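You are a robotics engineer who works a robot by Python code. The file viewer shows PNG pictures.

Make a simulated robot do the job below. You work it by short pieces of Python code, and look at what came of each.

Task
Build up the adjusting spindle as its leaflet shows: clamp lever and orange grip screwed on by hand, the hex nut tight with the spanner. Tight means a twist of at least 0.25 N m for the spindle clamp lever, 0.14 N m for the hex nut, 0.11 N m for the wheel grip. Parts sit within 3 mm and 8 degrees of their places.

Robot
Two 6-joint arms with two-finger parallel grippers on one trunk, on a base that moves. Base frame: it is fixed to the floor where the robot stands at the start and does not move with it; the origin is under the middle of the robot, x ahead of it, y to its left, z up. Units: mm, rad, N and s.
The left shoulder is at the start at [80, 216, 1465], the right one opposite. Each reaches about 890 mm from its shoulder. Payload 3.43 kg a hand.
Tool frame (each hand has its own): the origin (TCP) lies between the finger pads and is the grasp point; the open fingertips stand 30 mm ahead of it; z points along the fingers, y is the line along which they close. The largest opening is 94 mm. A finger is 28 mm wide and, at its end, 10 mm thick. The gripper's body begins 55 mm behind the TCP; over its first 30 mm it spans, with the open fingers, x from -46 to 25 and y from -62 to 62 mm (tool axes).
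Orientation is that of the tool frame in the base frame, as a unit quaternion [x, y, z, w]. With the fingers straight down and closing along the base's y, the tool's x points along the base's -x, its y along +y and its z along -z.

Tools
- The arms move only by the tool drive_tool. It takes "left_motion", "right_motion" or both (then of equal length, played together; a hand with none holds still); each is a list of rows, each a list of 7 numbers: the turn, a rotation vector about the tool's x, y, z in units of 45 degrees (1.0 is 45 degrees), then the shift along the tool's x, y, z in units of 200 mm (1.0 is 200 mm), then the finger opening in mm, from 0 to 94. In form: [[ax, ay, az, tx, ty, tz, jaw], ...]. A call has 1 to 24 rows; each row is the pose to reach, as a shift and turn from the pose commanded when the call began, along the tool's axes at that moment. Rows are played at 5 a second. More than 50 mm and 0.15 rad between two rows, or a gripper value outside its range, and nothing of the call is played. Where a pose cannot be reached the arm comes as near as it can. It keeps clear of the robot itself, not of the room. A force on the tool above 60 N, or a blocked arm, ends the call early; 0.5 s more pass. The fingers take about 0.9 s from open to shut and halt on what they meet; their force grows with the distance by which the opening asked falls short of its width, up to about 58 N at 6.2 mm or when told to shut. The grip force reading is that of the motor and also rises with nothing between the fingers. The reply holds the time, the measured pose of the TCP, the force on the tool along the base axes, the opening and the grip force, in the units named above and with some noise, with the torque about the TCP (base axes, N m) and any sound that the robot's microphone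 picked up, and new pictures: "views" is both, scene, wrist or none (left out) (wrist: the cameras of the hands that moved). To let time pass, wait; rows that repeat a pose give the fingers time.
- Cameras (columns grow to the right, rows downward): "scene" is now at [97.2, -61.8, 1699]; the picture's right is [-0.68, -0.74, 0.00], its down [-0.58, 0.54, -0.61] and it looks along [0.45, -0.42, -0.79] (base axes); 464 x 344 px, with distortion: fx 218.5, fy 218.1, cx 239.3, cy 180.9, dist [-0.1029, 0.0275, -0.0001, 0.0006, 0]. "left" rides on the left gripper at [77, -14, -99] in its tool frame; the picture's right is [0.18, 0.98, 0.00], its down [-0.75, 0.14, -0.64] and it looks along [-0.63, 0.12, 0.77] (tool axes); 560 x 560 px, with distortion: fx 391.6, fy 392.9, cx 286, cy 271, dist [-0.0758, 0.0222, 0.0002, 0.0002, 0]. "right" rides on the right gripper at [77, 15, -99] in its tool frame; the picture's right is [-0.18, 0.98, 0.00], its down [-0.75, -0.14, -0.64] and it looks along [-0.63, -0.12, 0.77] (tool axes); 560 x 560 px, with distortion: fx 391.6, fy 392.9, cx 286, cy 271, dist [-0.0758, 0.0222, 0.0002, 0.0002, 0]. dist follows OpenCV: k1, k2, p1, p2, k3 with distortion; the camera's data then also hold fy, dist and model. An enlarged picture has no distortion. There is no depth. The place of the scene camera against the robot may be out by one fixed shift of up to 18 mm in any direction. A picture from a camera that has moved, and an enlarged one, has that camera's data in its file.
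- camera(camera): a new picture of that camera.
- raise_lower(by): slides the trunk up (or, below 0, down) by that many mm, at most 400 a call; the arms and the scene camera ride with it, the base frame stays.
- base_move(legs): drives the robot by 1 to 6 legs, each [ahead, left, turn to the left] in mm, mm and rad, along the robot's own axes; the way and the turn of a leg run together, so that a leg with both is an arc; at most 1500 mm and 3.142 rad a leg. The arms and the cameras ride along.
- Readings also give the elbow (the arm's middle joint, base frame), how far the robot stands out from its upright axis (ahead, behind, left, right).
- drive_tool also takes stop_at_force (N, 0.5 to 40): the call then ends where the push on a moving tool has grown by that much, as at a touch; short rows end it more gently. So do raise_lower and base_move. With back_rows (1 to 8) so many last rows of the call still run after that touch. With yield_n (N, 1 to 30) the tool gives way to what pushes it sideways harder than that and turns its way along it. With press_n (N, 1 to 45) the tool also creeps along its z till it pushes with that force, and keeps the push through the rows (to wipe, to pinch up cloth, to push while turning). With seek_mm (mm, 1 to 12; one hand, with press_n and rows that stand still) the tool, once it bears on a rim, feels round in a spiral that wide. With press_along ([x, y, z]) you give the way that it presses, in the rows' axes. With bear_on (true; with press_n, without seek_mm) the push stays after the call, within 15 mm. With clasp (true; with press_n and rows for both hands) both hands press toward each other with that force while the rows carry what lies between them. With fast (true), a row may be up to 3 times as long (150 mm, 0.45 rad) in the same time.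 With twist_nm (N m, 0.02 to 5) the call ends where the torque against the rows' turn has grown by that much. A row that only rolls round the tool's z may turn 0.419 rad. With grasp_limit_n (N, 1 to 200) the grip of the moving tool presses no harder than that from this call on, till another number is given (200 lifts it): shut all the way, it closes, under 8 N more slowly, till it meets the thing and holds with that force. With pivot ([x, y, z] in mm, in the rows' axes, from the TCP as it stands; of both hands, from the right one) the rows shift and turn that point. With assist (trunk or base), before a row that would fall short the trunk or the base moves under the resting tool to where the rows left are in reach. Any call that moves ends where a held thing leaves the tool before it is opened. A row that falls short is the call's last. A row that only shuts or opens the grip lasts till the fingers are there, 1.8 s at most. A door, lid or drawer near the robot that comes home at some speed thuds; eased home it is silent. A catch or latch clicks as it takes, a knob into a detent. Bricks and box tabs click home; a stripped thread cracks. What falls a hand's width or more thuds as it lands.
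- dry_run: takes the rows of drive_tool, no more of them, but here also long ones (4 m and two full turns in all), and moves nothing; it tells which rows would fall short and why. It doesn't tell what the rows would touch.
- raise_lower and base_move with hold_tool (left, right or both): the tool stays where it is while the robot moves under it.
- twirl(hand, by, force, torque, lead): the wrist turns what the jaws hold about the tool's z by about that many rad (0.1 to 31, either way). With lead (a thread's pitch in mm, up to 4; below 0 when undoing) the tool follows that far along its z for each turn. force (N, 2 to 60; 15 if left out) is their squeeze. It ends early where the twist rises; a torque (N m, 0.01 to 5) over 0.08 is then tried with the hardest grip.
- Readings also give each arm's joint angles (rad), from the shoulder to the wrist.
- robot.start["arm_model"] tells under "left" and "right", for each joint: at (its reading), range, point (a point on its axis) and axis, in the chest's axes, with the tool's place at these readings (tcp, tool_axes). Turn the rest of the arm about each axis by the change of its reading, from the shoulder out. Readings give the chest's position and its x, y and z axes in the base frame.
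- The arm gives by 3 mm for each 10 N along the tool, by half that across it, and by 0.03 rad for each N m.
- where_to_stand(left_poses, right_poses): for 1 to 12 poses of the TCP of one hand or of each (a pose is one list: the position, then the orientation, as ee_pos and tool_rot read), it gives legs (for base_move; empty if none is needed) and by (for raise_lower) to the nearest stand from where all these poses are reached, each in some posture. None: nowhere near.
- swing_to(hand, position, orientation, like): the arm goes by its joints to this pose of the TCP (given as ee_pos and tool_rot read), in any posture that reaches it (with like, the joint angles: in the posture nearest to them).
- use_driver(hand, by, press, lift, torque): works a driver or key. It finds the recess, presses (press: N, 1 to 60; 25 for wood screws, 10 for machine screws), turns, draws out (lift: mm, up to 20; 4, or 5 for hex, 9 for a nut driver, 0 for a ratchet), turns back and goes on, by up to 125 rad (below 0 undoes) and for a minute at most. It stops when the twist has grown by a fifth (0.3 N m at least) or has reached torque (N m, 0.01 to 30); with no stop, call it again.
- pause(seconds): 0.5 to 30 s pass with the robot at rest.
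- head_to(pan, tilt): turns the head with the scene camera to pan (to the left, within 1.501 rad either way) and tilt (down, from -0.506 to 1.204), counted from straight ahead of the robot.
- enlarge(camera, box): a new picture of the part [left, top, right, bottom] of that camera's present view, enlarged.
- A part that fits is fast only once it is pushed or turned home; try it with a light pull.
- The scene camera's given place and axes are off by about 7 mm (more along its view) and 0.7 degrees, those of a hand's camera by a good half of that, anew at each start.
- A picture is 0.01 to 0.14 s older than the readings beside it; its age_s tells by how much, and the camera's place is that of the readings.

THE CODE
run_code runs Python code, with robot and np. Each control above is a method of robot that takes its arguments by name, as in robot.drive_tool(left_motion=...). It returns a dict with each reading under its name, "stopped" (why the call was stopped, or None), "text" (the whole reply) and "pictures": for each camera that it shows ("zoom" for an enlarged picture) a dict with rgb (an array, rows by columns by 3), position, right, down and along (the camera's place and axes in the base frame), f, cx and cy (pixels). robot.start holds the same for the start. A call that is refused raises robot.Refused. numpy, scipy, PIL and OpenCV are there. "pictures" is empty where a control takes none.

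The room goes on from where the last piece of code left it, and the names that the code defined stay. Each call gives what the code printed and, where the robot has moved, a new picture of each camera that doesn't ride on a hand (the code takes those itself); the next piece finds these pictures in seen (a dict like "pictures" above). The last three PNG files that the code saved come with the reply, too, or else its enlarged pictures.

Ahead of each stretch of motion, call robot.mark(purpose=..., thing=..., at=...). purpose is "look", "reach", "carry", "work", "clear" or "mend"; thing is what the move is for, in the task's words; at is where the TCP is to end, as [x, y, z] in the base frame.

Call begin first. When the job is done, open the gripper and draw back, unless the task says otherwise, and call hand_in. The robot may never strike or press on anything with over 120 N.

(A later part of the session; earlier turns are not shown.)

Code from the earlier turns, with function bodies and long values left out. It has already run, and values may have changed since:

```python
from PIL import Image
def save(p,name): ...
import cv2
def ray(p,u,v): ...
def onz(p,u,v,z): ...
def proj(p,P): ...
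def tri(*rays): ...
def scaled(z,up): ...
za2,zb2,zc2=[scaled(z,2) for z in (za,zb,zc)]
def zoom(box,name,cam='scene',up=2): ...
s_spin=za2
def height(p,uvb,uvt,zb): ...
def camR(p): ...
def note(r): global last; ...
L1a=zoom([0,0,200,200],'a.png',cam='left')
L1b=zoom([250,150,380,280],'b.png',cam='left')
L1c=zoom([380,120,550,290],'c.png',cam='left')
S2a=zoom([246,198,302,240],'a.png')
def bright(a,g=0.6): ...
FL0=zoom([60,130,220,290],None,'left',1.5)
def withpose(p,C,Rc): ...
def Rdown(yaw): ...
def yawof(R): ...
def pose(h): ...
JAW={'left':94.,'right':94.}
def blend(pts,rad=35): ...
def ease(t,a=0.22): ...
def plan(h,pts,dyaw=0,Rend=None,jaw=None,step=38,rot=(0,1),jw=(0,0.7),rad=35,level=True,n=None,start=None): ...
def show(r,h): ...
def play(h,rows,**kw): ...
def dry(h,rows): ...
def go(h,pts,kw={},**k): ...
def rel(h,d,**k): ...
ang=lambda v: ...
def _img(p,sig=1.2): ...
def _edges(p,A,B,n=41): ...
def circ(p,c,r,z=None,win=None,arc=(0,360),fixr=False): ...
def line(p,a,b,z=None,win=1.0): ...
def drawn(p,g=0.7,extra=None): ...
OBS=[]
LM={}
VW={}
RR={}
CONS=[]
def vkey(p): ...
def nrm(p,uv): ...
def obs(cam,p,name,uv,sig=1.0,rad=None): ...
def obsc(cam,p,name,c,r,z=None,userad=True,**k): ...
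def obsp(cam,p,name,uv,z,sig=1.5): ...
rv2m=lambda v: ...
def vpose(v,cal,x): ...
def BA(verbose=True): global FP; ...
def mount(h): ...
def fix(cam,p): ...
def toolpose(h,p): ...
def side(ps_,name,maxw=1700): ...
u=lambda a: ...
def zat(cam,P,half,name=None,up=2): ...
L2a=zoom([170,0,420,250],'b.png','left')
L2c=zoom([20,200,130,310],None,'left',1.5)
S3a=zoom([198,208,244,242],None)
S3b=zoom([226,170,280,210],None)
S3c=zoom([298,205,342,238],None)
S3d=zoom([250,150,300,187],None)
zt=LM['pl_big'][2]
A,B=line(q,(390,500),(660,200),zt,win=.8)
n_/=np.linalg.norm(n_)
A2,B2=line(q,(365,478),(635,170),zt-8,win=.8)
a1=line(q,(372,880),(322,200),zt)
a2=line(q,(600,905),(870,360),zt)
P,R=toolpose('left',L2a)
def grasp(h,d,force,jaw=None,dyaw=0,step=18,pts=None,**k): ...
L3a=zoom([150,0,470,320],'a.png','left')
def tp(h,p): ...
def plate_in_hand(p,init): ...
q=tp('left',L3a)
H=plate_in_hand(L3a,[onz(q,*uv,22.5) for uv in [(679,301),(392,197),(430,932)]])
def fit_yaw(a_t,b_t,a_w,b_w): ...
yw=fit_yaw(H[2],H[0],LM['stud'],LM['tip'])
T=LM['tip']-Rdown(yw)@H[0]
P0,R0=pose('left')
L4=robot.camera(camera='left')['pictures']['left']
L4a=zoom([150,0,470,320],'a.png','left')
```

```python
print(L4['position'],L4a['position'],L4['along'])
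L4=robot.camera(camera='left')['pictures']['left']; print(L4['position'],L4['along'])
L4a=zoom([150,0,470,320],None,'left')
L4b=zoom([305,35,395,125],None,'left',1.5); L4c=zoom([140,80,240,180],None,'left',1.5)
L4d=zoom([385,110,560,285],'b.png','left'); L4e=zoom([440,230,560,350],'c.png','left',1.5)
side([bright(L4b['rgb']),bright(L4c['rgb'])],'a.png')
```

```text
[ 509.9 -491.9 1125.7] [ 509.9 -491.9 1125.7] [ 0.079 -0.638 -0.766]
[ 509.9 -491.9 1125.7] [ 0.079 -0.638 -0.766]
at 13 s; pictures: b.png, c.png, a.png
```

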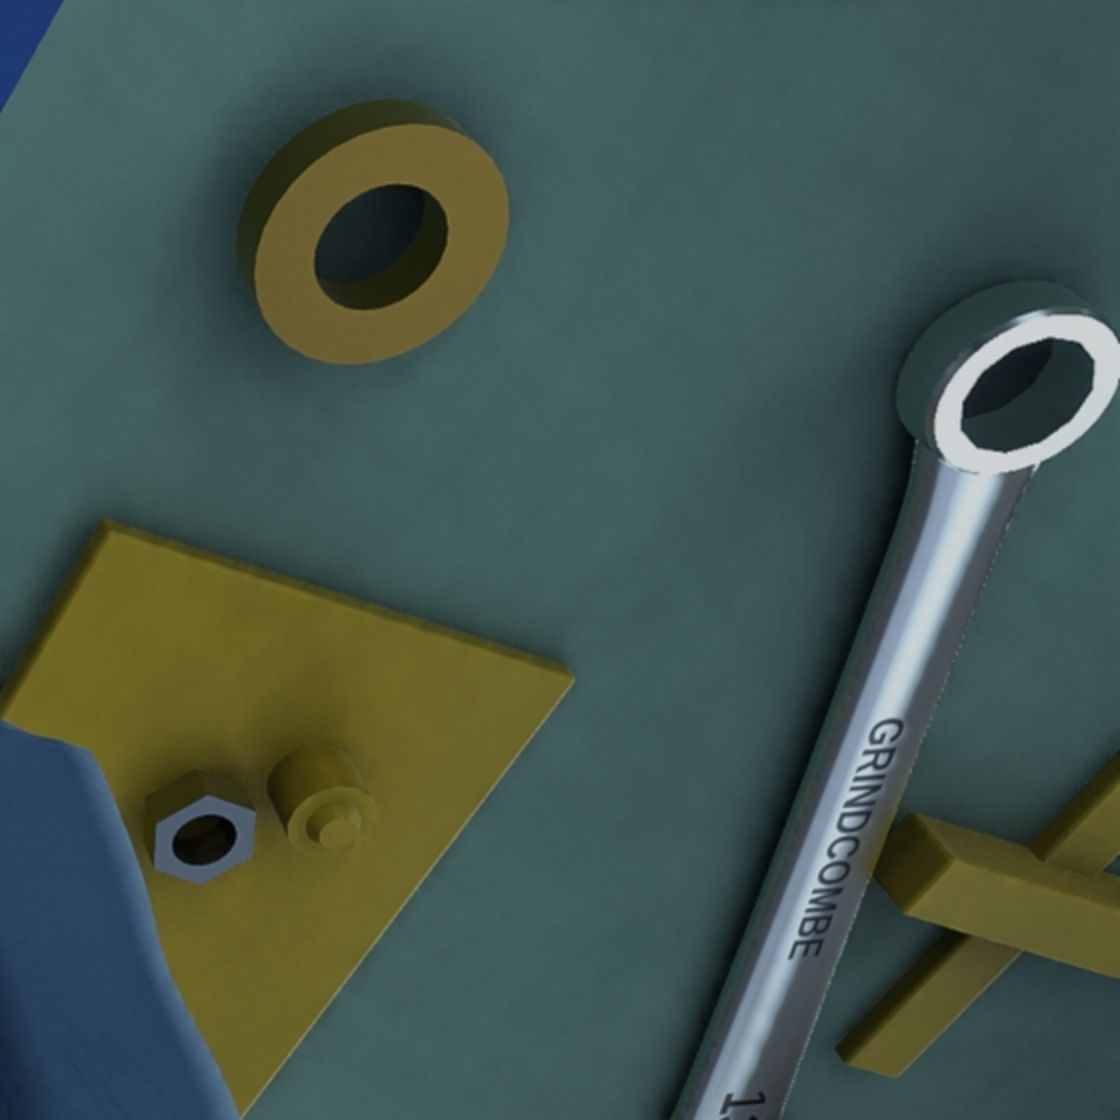

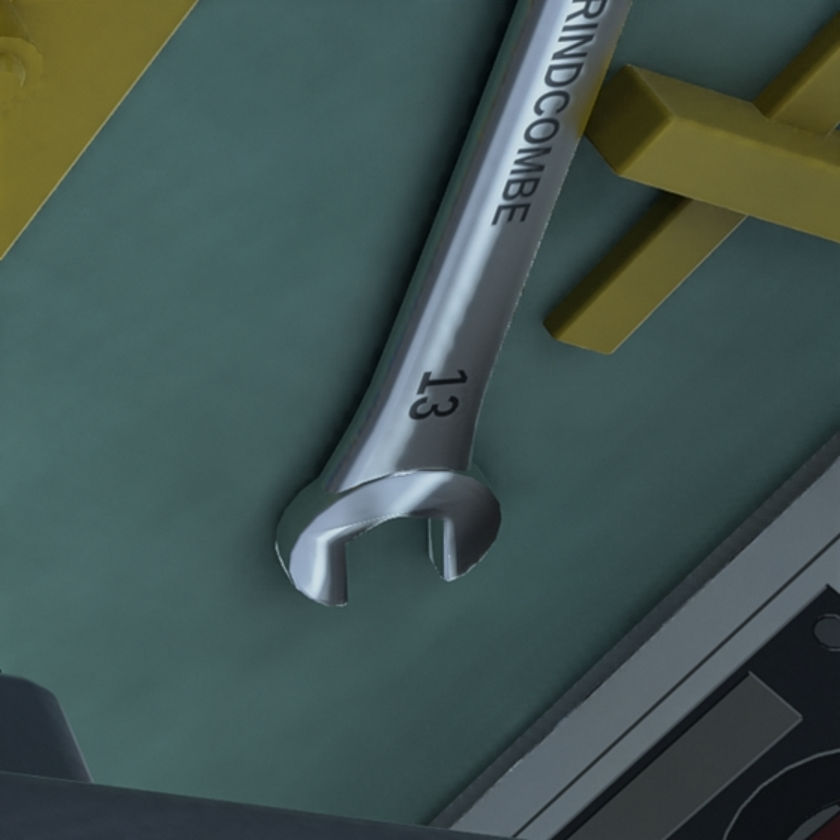

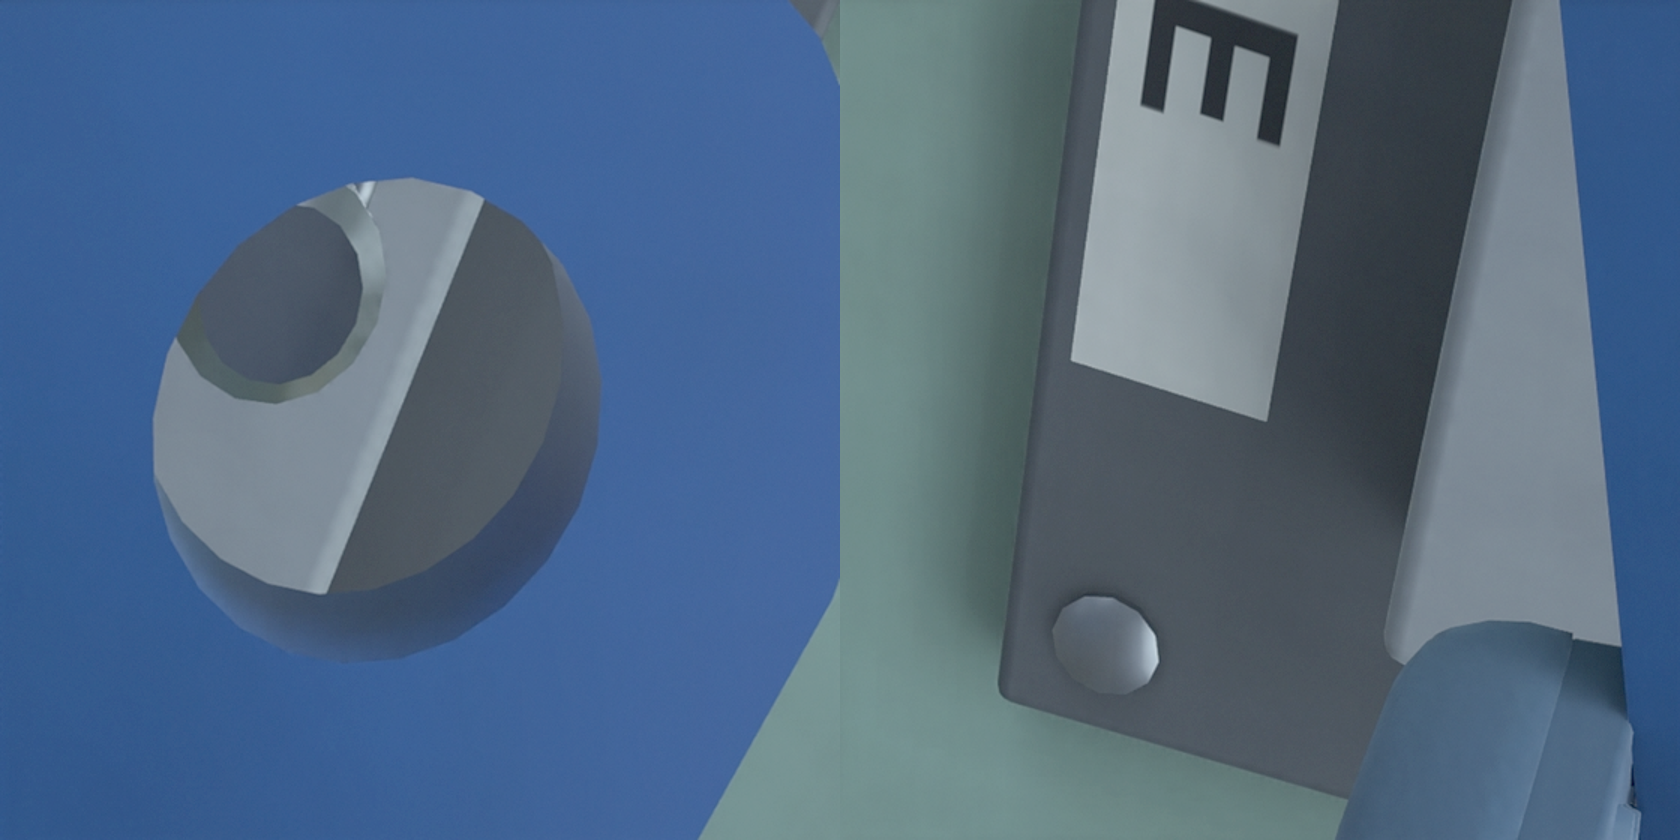

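```python
obsc('left',L4b,'tip',(281,294),3.1,989.5,win=.35,arc=(-170,60))
obsp('left',L4c,'rivNR',(1106-840,645),870,4); obsp('left',L4c,'labNR',(1071-840,360),867); obsp('left',L4c,'labFR',(1267-840,421),867)
for n,uv in dict(labNR=(747,540),labFR=(729,477),labFL=(297,549),labNL=(312,612)).items(): obsp('scene',S2a,n,uv,867)
for n,uv in dict(labFR=(738,381),labFL=(417,545),labNL=(449,584)).items(): obsp('scene',s_spin,n,uv,867)
CONS.append(lambda D:(D['labNR'][2]-np.array([D[n][2] for n in('labFR','labFL','labNL')]))/.1)
obsc('left',L4d,'ring',(381,247),7.2,868); obsp('left',L4d,'sp_ring',(1027,395),869,2.5); obsp('left',L4d,'nut',(204.5,839),870); obsp('left',L4d,'trayNL',(109,528),863,3); obsp('left',L4d,'trayFL',(575,680),863,3)
BA()
H=plate_in_hand(L4a,H); P,R=toolpose('left',L4a); print(P,yawof(R),R[:,2])
for h_,n in zip(H,('tip','pin','stud')): print(n,LM[n]-(P+R@h_))
q=fix('left',L4a); a=line(q,(70,420),(118,20),LM['labNR'][2]); print('label dir',ang(a[1]-a[0]),ang(LM['tip']-LM['stud']))
q=fix('left',L1a); t=LM['tip']
def ringpts(c,r,n=40): a=np.linspace(0,2*np.pi,n,endpoint=False); return np.array(c)+r*np.c_[np.cos(a),np.sin(a),0*a]
ex=np.r_[ringpts([t[0],t[1],888],7),ringpts([t[0],t[1],957],7),ringpts([t[0],t[1],976],4),ringpts([*LM['stud'][:2],888],4)]
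Image.fromarray(drawn(q,extra=ex)[:600]).save('a.png'); Image.fromarray(drawn(L4b)).save('b.png')
```

```text
tip [ 529.687 -518.521  989.5  ] r 2.88 e 0.013
   ring [ 632.766 -581.803  868.   ] r 7.24 e 0.013
cost 19.8 n 85 bad [] fing max 1.1 FP [13.751  0.86 ]
left mount [  74.725  -13.279 -101.928] rot [-5.639 -4.928 -1.35 ] sd [0.295 0.366 0.833] [2.164 1.775 1.061]
right mount [  77.689   16.148 -104.228] rot [-1.679 -1.652  4.014] sd [0.613 0.687 0.836] [4.327 3.499 1.572]
  rivFL [ 580.52 -485.82  869.2 ] sd [0.7 0.6 1.4] r 0.00
  rivNL [ 475.88 -463.63  869.2 ] sd [0.7 0.7 1.4] r 0.00
  rivFR [ 548.27 -639.22  869.21] sd [0.8 1.  1.4] r 0.00
  tip [ 530.77 -522.37  989.3 ] sd [0.6 0.7 1.3] r 3.03
  stud [ 515.16 -595.69  917.37] sd [0.6 0.8 1.3] r 3.41
  pin [ 506.57 -518.3   908.35] sd [0.9 0.9 2. ] r 0.00
  rivNR [ 443.53 -617.42  869.21] sd [0.8 1.  1.4] r 0.00
  washer [ 623.57 -742.55  866.78] sd [1.5 2.  2.7] r 0.00
  nut [ 641.15 -668.74  869.45] sd [1.3 1.6 2.3] r 0.00
  lever [ 608.88 -784.71  903.4 ] sd [1.5 2.2 2.7] r 0.00
  trayFL [ 684.87 -642.98  862.29] sd [1.3 1.2 1.9] r 0.00
  trayNL [ 616.79 -628.1   862.28] sd [1.  1.2 1.9] r 0.00
  trayNR [ 578.53 -808.62  862.28] sd [1.1 1.8 1.9] r 0.00
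  sleeve [929.94  71.47 878.93] sd [2.6 2.  2.8] r 0.00
  grip [887.74 -20.25 906.91] sd [2.3 1.7 2.4] r 0.00
  pl_big [ 690.14 -317.33  867.62] sd [0.8 0.7 1.2] r 7.36
  pl_pin [ 667.45 -329.97  867.62] sd [0.7 0.7 1.2] r 3.46
  pl_stud [ 726.57 -382.86  867.62] sd [0.9 0.7 1.2] r 4.43
  cn_big [ 704.36 -470.41  891.61] sd [1.  0.6 1.3] r 7.24
  cn_pin [ 679.75 -478.63  887.44] sd [0.9 0.6 1.4] r 3.53
  ring [ 634.54 -587.32  867.46] sd [1.  0.9 1.8] r 7.34
  sp_ring [ 717.77 -596.02  867.9 ] sd [1.4 1.1 2. ] r 0.00
  wh_c1 [ 570.22 -337.28  877.98] sd [0.6 0.7 1.3] r 0.00
  wh_c2 [ 570.83 -326.89  878.09] sd [0.6 0.7 1.3] r 0.00
  cl1 [ 658.2  -474.53  888.07] sd [0.7 0.6 1.1] r 0.00
  cl2 [ 668.64 -471.05  888.06] sd [0.7 0.6 1.1] r 0.00
  cl3 [ 675.33 -491.06  888.08] sd [0.8 0.6 1.1] r 0.00
  cl4 [ 664.78 -494.48  888.16] sd [0.7 0.6 1.1] r 0.00
  spacer [ 430.94 -718.49  871.15] sd [1.1 1.5 2.5] r 4.25
  labNR [ 442.21 -593.66  867.58] sd [0.7 0.9 1.4] r 0.00
  labFR [ 457.95 -596.97  867.59] sd [0.7 0.9 1.4] r 0.00
  labFL [ 480.76 -488.81  867.58] sd [0.7 0.7 1.4] r 0.00
  labNL [ 465.16 -485.84  867.58] sd [0.7 0.7 1.4] r 0.00
[(array([47.62,  9.29, 22.29]), np.float64(7.409), 0.027), (array([ 51.03, -16.4 ,  22.29]), np.float64(3.558), 0.018), (array([-26.72,  -0.47,  22.29]), np.float64(4.529), 0.048)] 25.916807451547626
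[ 519.562 -569.666 1027.086] 85.83144217419027 [ 0.007 -0.    -1.   ]
tip [ -1.666   0.479 -15.574]
pin [ -0.486  -0.723 -96.364]
stud [ -2.143   0.594 -87.404]
label dir 78.02277641683092 77.98194528746136
at 13 s; pictures: a.png, b.png
```

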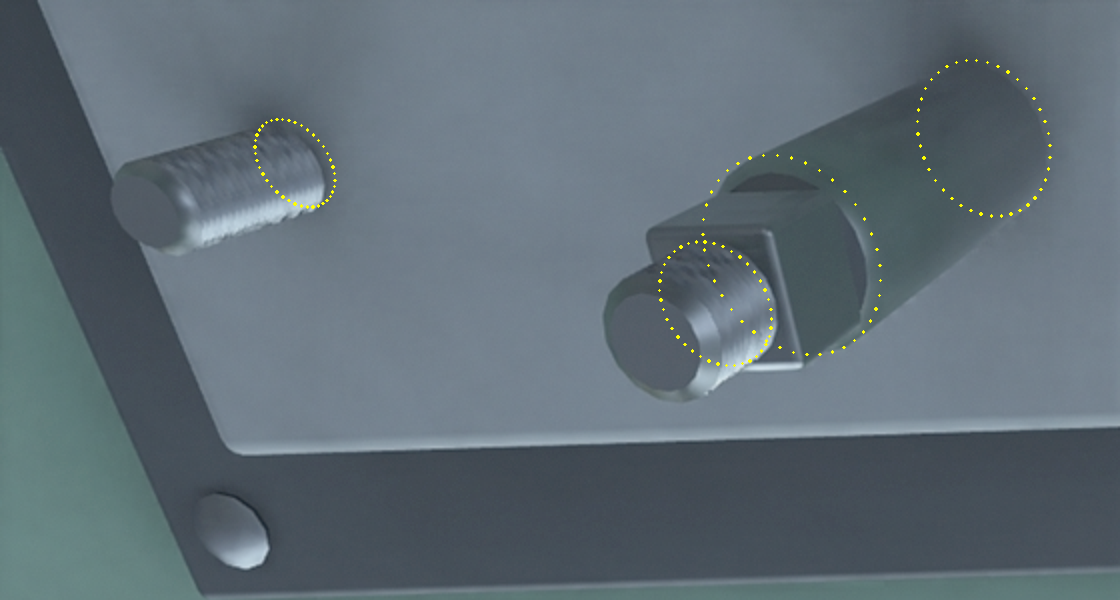

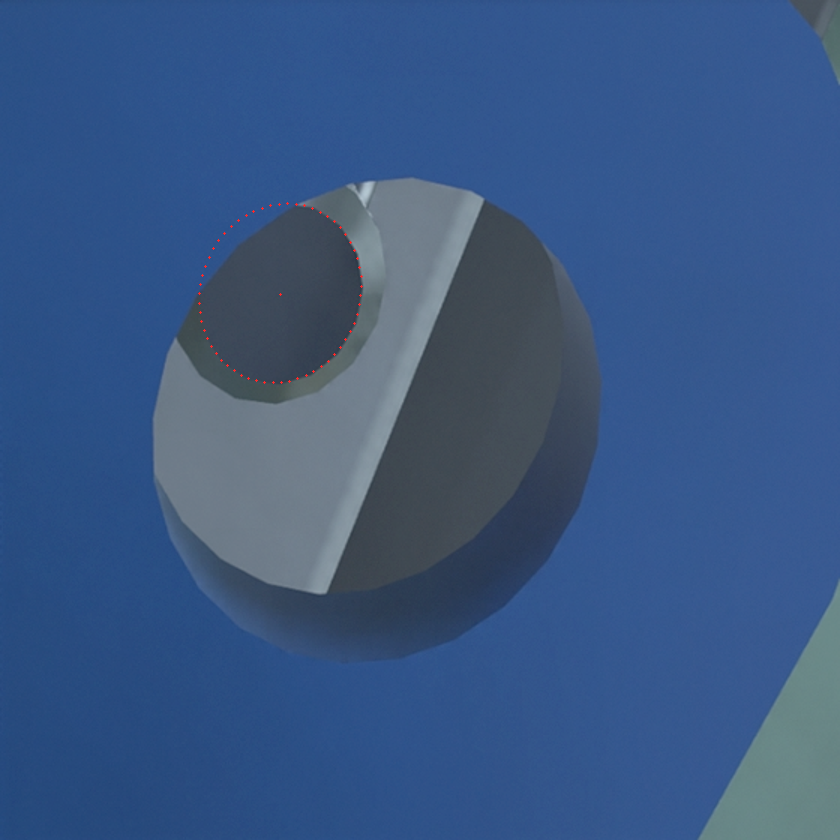

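```python
_plan=plan
def plan(h,pts,**k):
    if 'start' not in k:
        P,R=pose(h); k['start']=(P,Rdown(yawof(R)))
    return _plan(h,pts,**k)
r=rel('left',[[-1.9,0.5,-7],[-1.9,0.5,-17]],dyaw=-0.35,step=8,rot=(0,.5))
L5a=zoom([150,0,470,320],None,'left'); L5b=zoom([305,35,395,125],None,'left',1.5)
L5c=zat('left',LM['labNR']+[0,-10,0],55,None,1.5); L5d=zat('left',LM['ring'],55,None,1.5)
H=plate_in_hand(L5a,H)
def auto(cam,p,n,r=None,**k): obsc(cam,p,n,proj(fix(cam,p),LM[n]),r or RR[n],LM[n][2],**k)
auto('left',L5d,'ring',win=2); auto('left',L5b,'tip',r=2.9,win=.6)
side([drawn(L5b),drawn(L5c)],'a.png')
```

```text
3 rows: every row is in reach
t 14.1 stop: None | P [ 517.4 -568.7 1010.4] [ 517.  -568.5 1010.8] yaw 85.34 zax [0.007 0.001] F [0.2, -0.1, -1.1] M [0.02, 0.0, -0.01] w 39.2 g 33.7 q [-0.78, 0.403, 0.0, 1.365, -0.007, -1.766, -0.452] chest [178.0, -271.8, 1506.7]
   left joints allow a turn about the tool's z of : [2.443, -3.316]
[(array([47.66,  9.29, 22.23]), np.float64(7.395), 0.03), (array([ 51.05, -16.41,  22.23]), np.float64(3.551), 0.015), (array([-26.68,  -0.5 ,  22.23]), np.float64(4.517), 0.048)] 25.919411951419033
   ring [ 633.178 -582.323  867.458] r 7.33 e 0.012
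   tip [ 529.729 -518.482  989.301] r 3.23 e 0.055
at 14 s; pictures: scene, a.png
```

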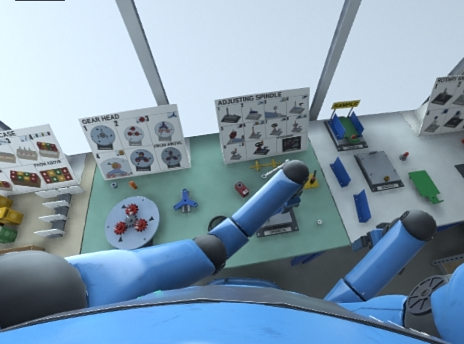

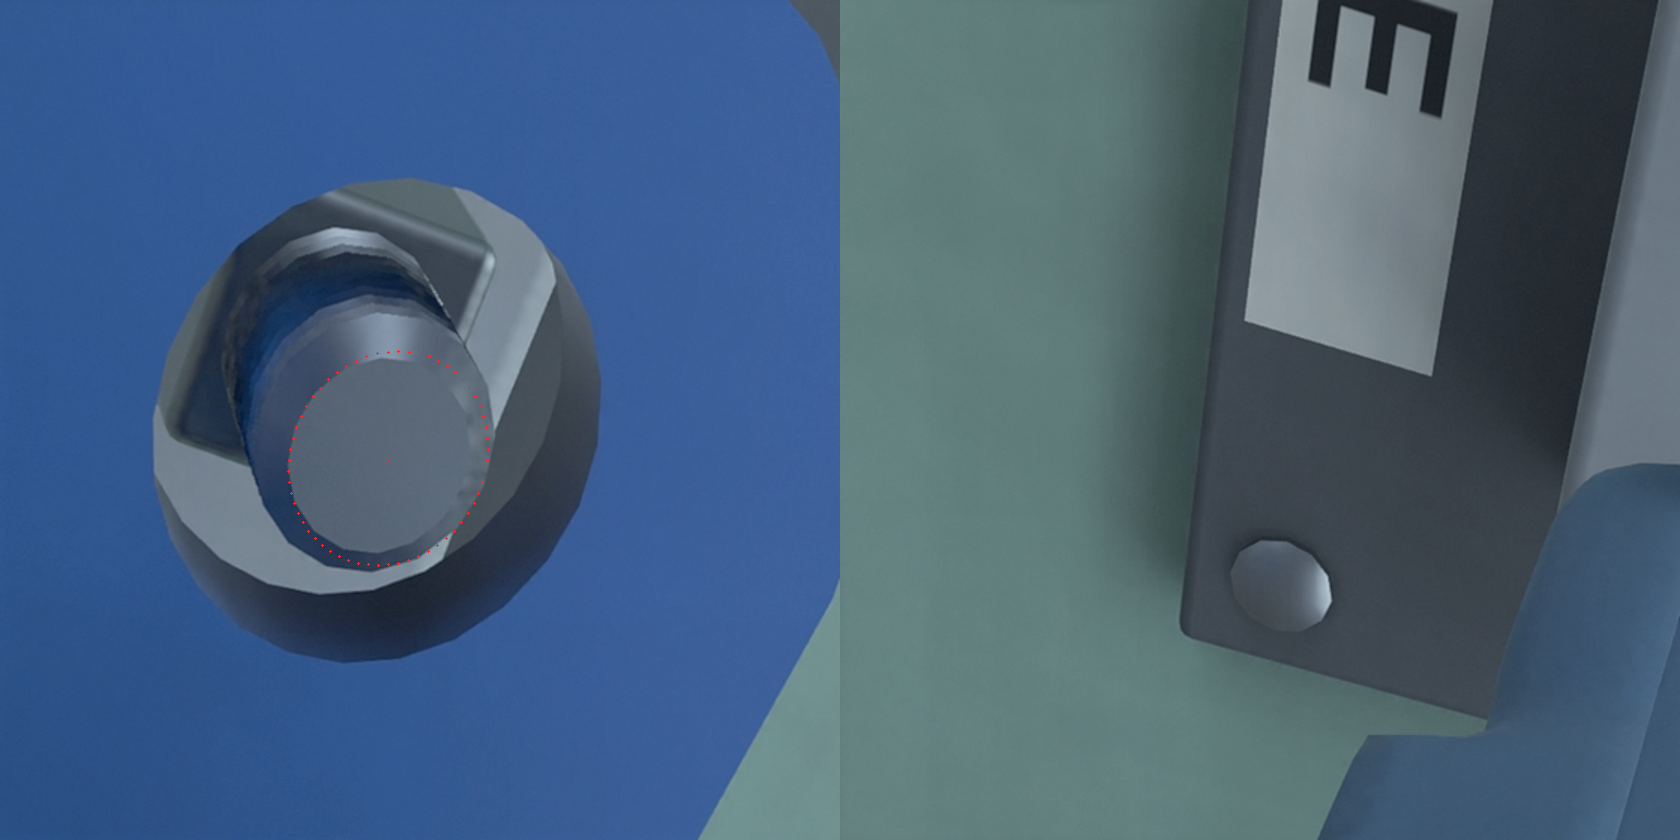

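```python
obsc('left',L5b,'tip',(380,455),2.88,989.3,win=.2)
obsc('left',L1a,'tip',(652,343),2.88,989.3,win=.2,userad=False); obsc('left',L1a,'stud',(145,207),2.9,917.4,win=.3,userad=False)
obsp('left',L5c,'rivNR',(1281-840,585),870,4); obsp('left',L5c,'labNR',(1245-840,320.5),867); obsp('left',L5c,'labFR',(1431-840,376),867)
BA(['tip','stud','pin','pl_big','labNR'])
P,R=toolpose('left',L5a); print(P,yawof(R),R[:,2])
for h_,n in zip(H,('tip','pin','stud')): print(n,LM[n]-(P+R@h_))
side([drawn(L5b),drawn(L1a)[:500,:800]],'a.png')
```

```text
tip [ 529.387 -518.409  989.3  ] r 2.92 e 0.011
   tip [ 526.803 -519.295  989.3  ] r 2.90 e 0.015
   stud [ 511.402 -591.574  917.4  ] r 3.23 e 0.029
cost 18.9 n 90 bad [] fing max 1.1 FP [13.763  0.901]
left mount [  74.805  -13.297 -102.044] rot [-5.721 -4.905 -1.3  ] sd [0.274 0.35  0.804] [2.071 1.656 1.038]
right mount [  77.746   16.212 -104.339] rot [-1.689 -1.949  3.975] sd [0.606 0.687 0.811] [4.327 3.456 1.569]
  tip [ 530.56 -522.24  989.55] sd [0.5 0.6 1.3] r 2.97
  stud [ 515.   -595.61  918.02] sd [0.5 0.8 1.2] r 3.41
  pin [ 506.34 -518.18  908.84] sd [0.8 0.9 2. ] r 0.00
  pl_big [ 690.02 -317.27  867.87] sd [0.8 0.7 1.2] r 7.36
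  labNR [ 441.96 -593.52  868.24] sd [0.6 0.8 1.3] r 0.00
[ 517.162 -568.464 1010.408] 85.31478081114888 [ 0.006 -0.    -1.   ]
tip [ 0.126 -0.509  1.304]
pin [  1.23   -1.941 -79.259]
stud [  0.39   -0.588 -70.143]
at 14 s; pictures: a.png
```

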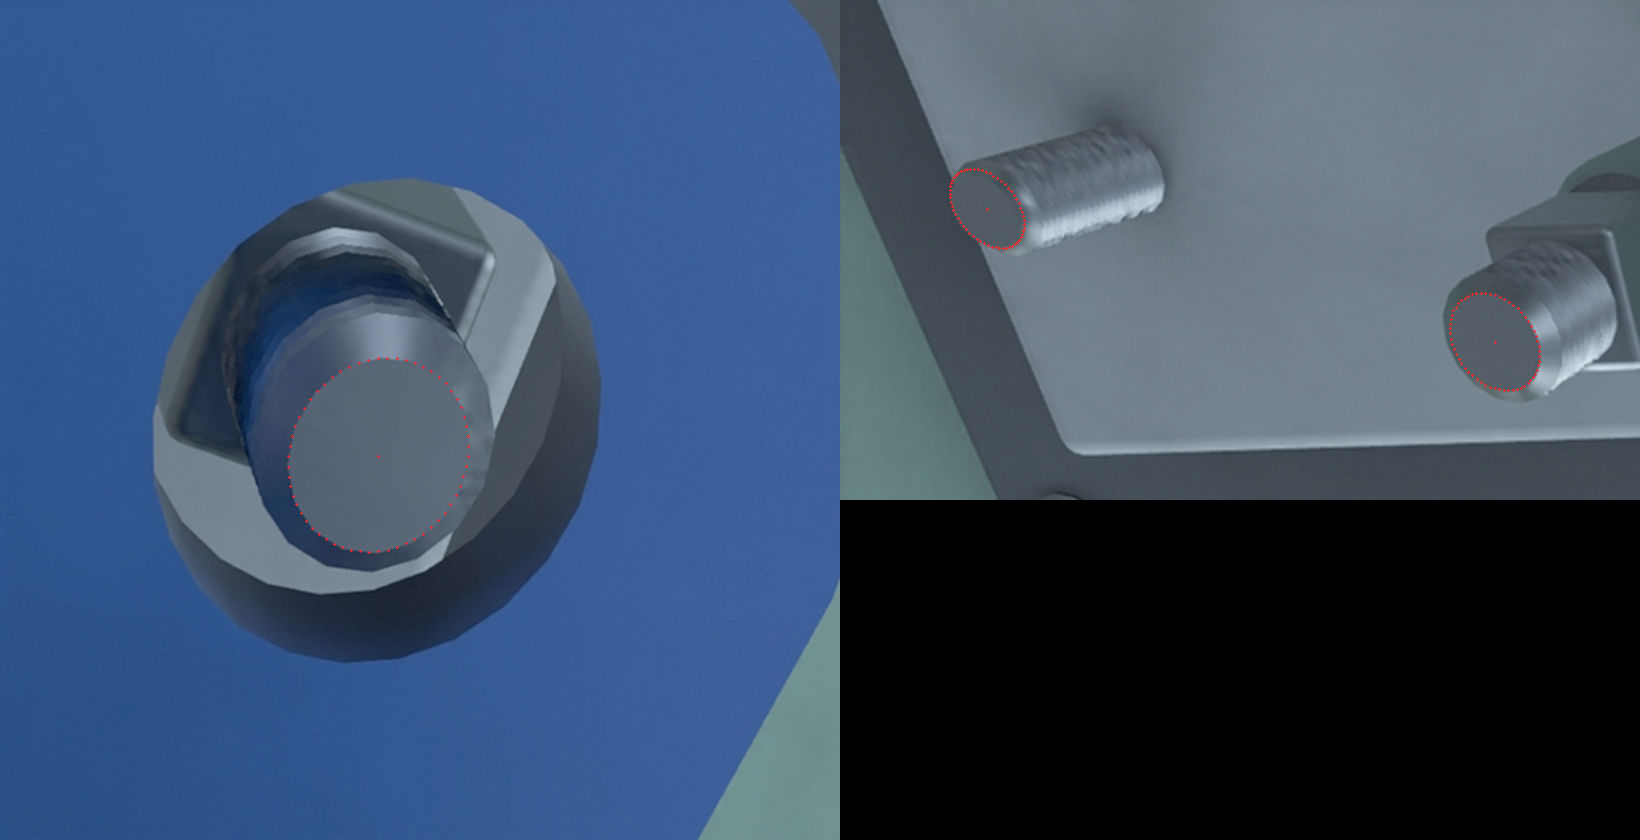

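```python
r=rel('left',[[0.15,-0.45,-3],[0.15,-0.45,-57]],step=6,kw=dict(stop_at_force=5))
L6a=zoom([150,0,470,320],'a.png','left'); L6=robot.camera(camera='left')['pictures']['left']; save(L6,'b.png')
H=plate_in_hand(L6a,H)
```

```text
13 rows: every row is in reach
t 17.1 stop: None | P [ 517.6 -569.2  955.2] [ 517.3 -569.3  955.4] yaw 85.32 zax [0.007 0.   ] F [0.1, -0.5, -0.5] M [0.01, 0.02, 0.0] w 39.2 g 33.4 q [-0.78, 0.407, 0.0, 1.189, -0.007, -1.592, -0.45] chest [178.0, -271.6, 1506.7]
   left joints allow a turn about the tool's z of : [2.443, -3.316]
[(array([47.5 ,  9.42, 22.44]), np.float64(7.562), 0.06), (array([ 51.03, -16.42,  22.44]), np.float64(3.565), 0.02), (array([-26.85,  -0.49,  22.44]), np.float64(4.528), 0.047)] 26.078690116908216
at 17 s; pictures: scene, a.png, b.png
```

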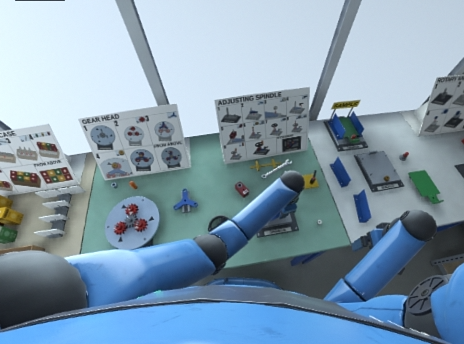

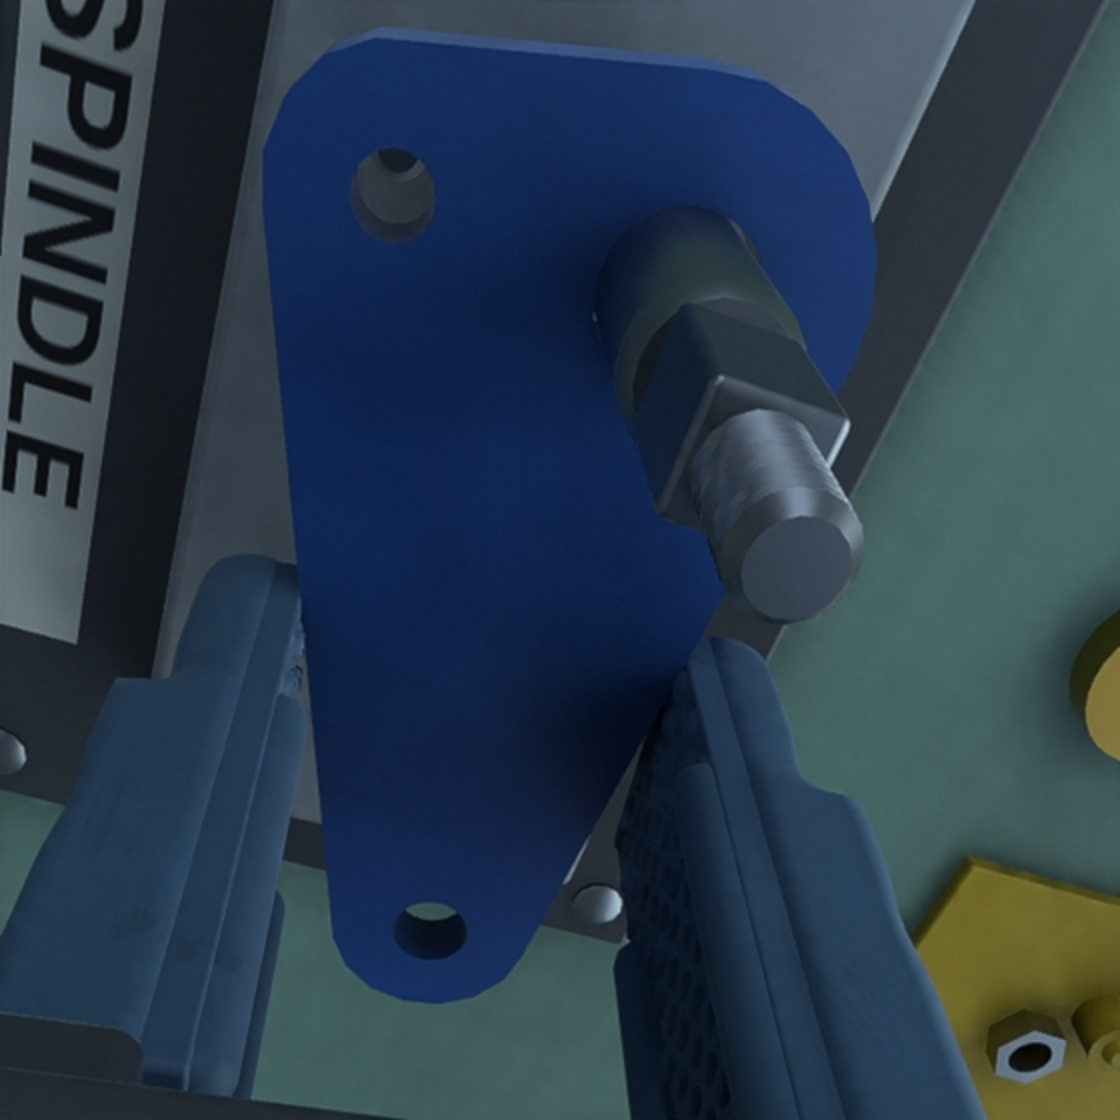

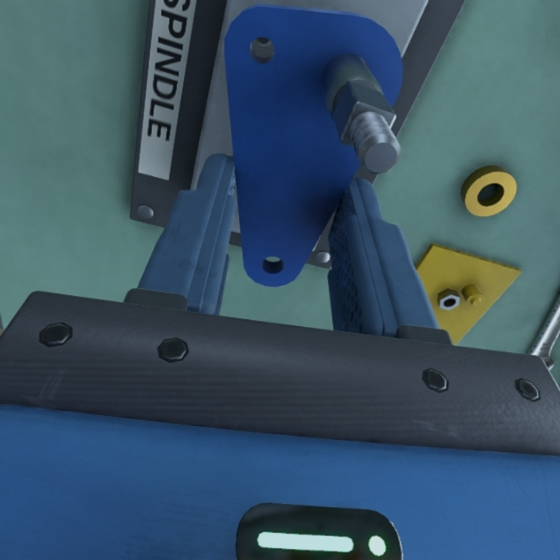

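```python
H=[np.array([47.62,9.29,22.29]),np.array([51.03,-16.4,22.29]),np.array([-26.72,-.47,22.29])]
L6d=zat('left',LM['ring'],55,None,1.5); auto('left',L6d,'ring',win=2)
obsc('left',L6a,'tip',(796,568),2.92,989.5,win=.2); obsp('left',L6a,'labFR',(77,644),867); obsp('left',L6a,'rivFR',(596,905),869,3); obsp('left',L6a,'nut',(1030,1057),869)
obsc('left',L6a,'pin',(398,149),2.0,909,win=.3,arc=(190,350),userad=False)
BA(['tip','stud','pin'])
P,R=toolpose('left',L6a); print(P,yawof(R),R[:,2])
E=[LM[n]-(P+R@h_) for h_,n in zip(H,('tip','pin','stud'))]; print(E)
d=(E[0]+E[2])/2; assert np.linalg.norm(d[:2])<0.8
r=rel('left',[[d[0],d[1],-3],[d[0],d[1],-37]],step=4,kw=dict(stop_at_force=5))
L7a=zoom([150,0,470,320],'a.png','left')
```

```text
ring [ 631.589 -581.68   868.142] r 7.25 e 0.017
   tip [ 528.361 -518.066  989.5  ] r 2.83 e 0.016
   pin [ 504.25  -513.647  909.   ] r 1.97 e 0.013
cost 21.4 n 96 bad [] fing max 1.0 FP [13.774  0.933]
left mount [  74.892  -13.325 -102.122] rot [-5.973 -4.84  -1.22 ] sd [0.252 0.32  0.786] [1.845 1.524 1.024]
right mount [  77.799   16.248 -104.427] rot [-1.716 -2.094  3.958] sd [0.601 0.687 0.796] [4.327 3.424 1.567]
  tip [ 530.35 -522.12  989.86] sd [0.4 0.6 1.1] r 2.96
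  stud [ 514.81 -595.51  918.22] sd [0.5 0.7 1.2] r 3.41
  pin [ 505.05 -517.18  911.4 ] sd [0.4 0.6 1.3] r 1.97
[ 517.5   -569.477  955.586] 85.26322341987732 [ 0.006  0.    -1.   ]
[array([-0.479,  0.657, 56.461]), array([ -0.463,   0.081, -21.834]), array([ -0.162,   0.549, -15.046])]
12 rows: every row is in reach
t 20.0 stop: stopped in row 12 (left hand): the force on the tool changed by as much as was asked; the commanded pose now lies on the row's line, as far along as the tool got | P [ 518.  -568.   920.7] [ 517.5 -568.   920.9] yaw 85.36 zax [0.007 0.002] F [0.1, 0.4, -1.8] M [-0.04, 0.02, 0.0] w 39.2 g 32.9 q [-0.78, 0.422, 0.0, 1.052, -0.007, -1.475, -0.449] chest [178.1, -271.7, 1506.7]
   left joints allow a turn about the tool's z of : [2.443, -3.316]
   stopped in row 12 (left hand) : the force on the tool changed by as much as was asked; the commanded pose now lies on the row's line, as far along as the tool got
at 20 s; pictures: scene, a.png
```

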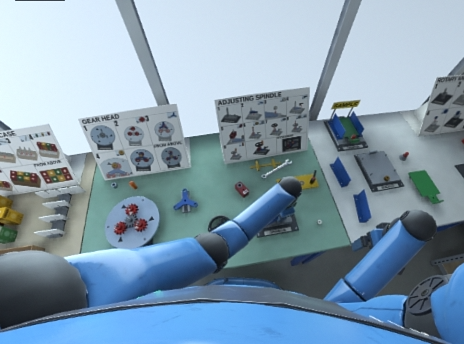

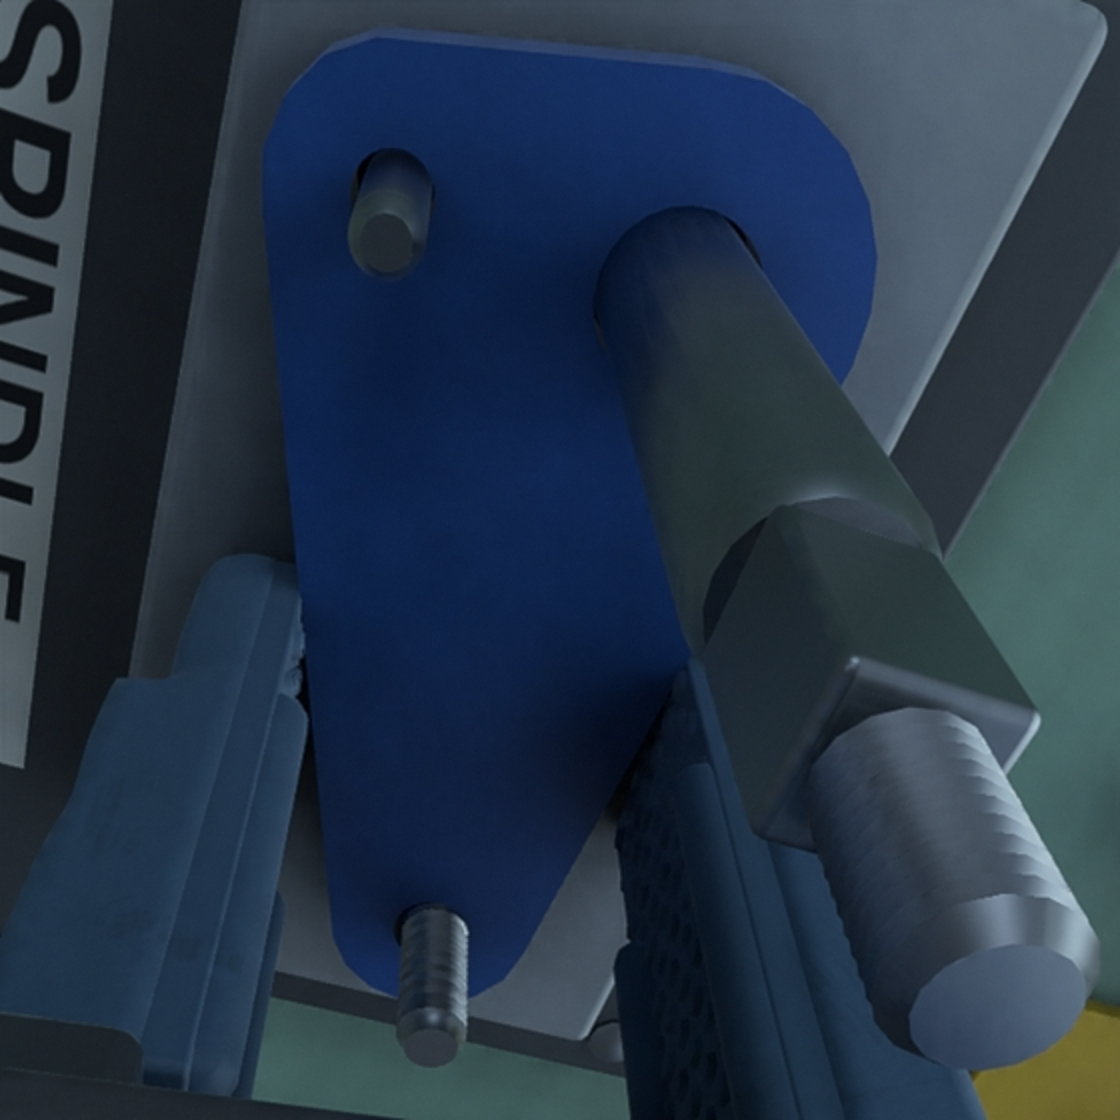

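```python
obsc('left',L7a,'tip',(997,1007),2.92,989.8,win=.2); obsc('left',L7a,'pin',(386,243),2.0,911,win=.25,userad=False); obsc('left',L7a,'stud',(432,1045),3.1,918,win=.3,userad=False); obsp('left',L7a,'labFR',(24,769),867)
L7d=zat('left',LM['ring'],55,None,1.5); auto('left',L7d,'ring',win=2)
BA(['tip','stud','pin','cn_big','cn_pin','spacer'])
def both(rl,rr,**kw):
    n=max(len(rl),len(rr)); rl=rl+[rl[-1]]*(n-len(rl)); rr=rr+[rr[-1]]*(n-len(rr))
    t=robot.dry_run(left_motion=rl,right_motion=rr)['text']; print(n,t); assert t.startswith('every')
    r=note(robot.drive_tool(left_motion=rl,right_motion=rr,**kw)); JAW['left']=rl[-1][6]; JAW['right']=rr[-1][6]; show(r,'left'); show(r,'right'); return r
cy=ang(LM['cn_big']-LM['cn_pin']); GC=LM['cn_big']-14*u(cy); GC[2]=965; print(cy,GC)
GS=LM['spacer'].copy(); GS[2]=935
robot.mark(purpose='clear',thing='blue clamp plate',at=[517.,-568.,1000.])
play('left',[[0,0,0,0,0,0,54.]])
robot.mark(purpose='reach',thing='white spacer',at=[float(GS[0]),float(GS[1]),892.])
P0,R0=pose('left')
rl=plan('left',[P0+[0,0,60],P0+[75,-15,100],GC+[-15,-15,50],GC],dyaw=cy-yawof(R0),rot=(.35,.95),rad=45)
P1,R1=pose('right')
rr=plan('right',[GS+[-15,-4,55],GS],dyaw=156-yawof(R1),jaw=40,n=len(rl),rad=55)
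r=both(rl,rr)
R1=robot.camera(camera='right')['pictures']['right']; L8=robot.camera(camera='left')['pictures']['left']; side([L8,R1],'a.png')
R1a=zoom([170,90,390,310],'b.png','right')
```

```text
tip [ 527.634 -515.782  989.8  ] r 2.82 e 0.019
   pin [ 504.689 -512.793  911.   ] r 1.96 e 0.013
   stud [ 514.538 -588.526  918.   ] r 3.19 e 0.035
   ring [ 631.459 -580.563  868.664] r 7.22 e 0.014
cost 28.3 n 101 bad [] fing max 1.1 FP [13.764  0.904]
left mount [  74.774  -13.219 -102.092] rot [-5.311 -5.339 -1.273] sd [0.233 0.273 0.772] [1.448 1.417 1.011]
right mount [  77.759   16.178 -104.351] rot [-1.686 -1.736  4.003] sd [0.594 0.686 0.786] [4.325 3.384 1.567]
  tip [ 530.49 -522.14  989.4 ] sd [0.4 0.5 0.9] r 3.00
  stud [ 514.86 -595.39  918.21] sd [0.4 0.7 1. ] r 3.41
  pin [ 505.01 -517.01  911.81] sd [0.4 0.5 1.2] r 1.97
  cn_big [ 703.93 -470.28  892.09] sd [0.9 0.6 1.3] r 7.24
  cn_pin [ 679.31 -478.49  887.95] sd [0.8 0.5 1.3] r 3.53
  spacer [ 430.59 -718.16  871.54] sd [0.9 1.4 2.4] r 4.25
18.430603658561523 [ 690.648 -474.71   965.   ]
t 20.5 stop: None | P [ 518.2 -568.1  920.6] [ 517.7 -568.1  920.8] yaw 85.36 zax [0.006 0.001] F [-0.3, 0.2, 0.4] M [-0.02, -0.02, -0.02] w 54.0 g 0.0 q [-0.78, 0.424, 0.0, 1.049, -0.005, -1.473, -0.45] chest [178.0, -271.5, 1506.8]
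   left_mean force : [0.25, 0.1, -0.15]
   right_mean force : [-0.02, -0.37, -0.49]
   left joints allow a turn about the tool's z of : [2.443, -3.316]
18 every row is in reach
t 24.5 stop: None | P [ 692.2 -475.1  965.2] [ 691.9 -475.2  965.9] yaw 18.04 zax [0.002 0.001] F [-0.9, 0.0, 0.9] M [0.03, 0.02, 0.02] w 54.0 g 0.1 q [-0.384, 0.454, 0.0, 1.145, -0.002, -1.599, -2.019] chest [178.0, -271.5, 1506.8]
   left joints allow a turn about the tool's z of : [0.873, -4.887]
   right joints allow a turn about the tool's z of : [3.142, -2.618]
t 24.5 stop: None | P [ 431.6 -718.   935.8] [ 430.3 -718.2  935.8] yaw 155.67 zax [-0.002 -0.004] F [0.7, -0.1, 0.4] M [-0.02, 0.02, 0.0] w 40.2 g 0.1 q [0.257, -0.03, 0.0, 1.705, -0.005, -1.674, -0.255] chest [178.0, -271.5, 1506.8]
   left joints allow a turn about the tool's z of : [0.873, -4.887]
   right joints allow a turn about the tool's z of : [3.142, -2.618]
at 25 s; pictures: scene, a.png, b.png
```

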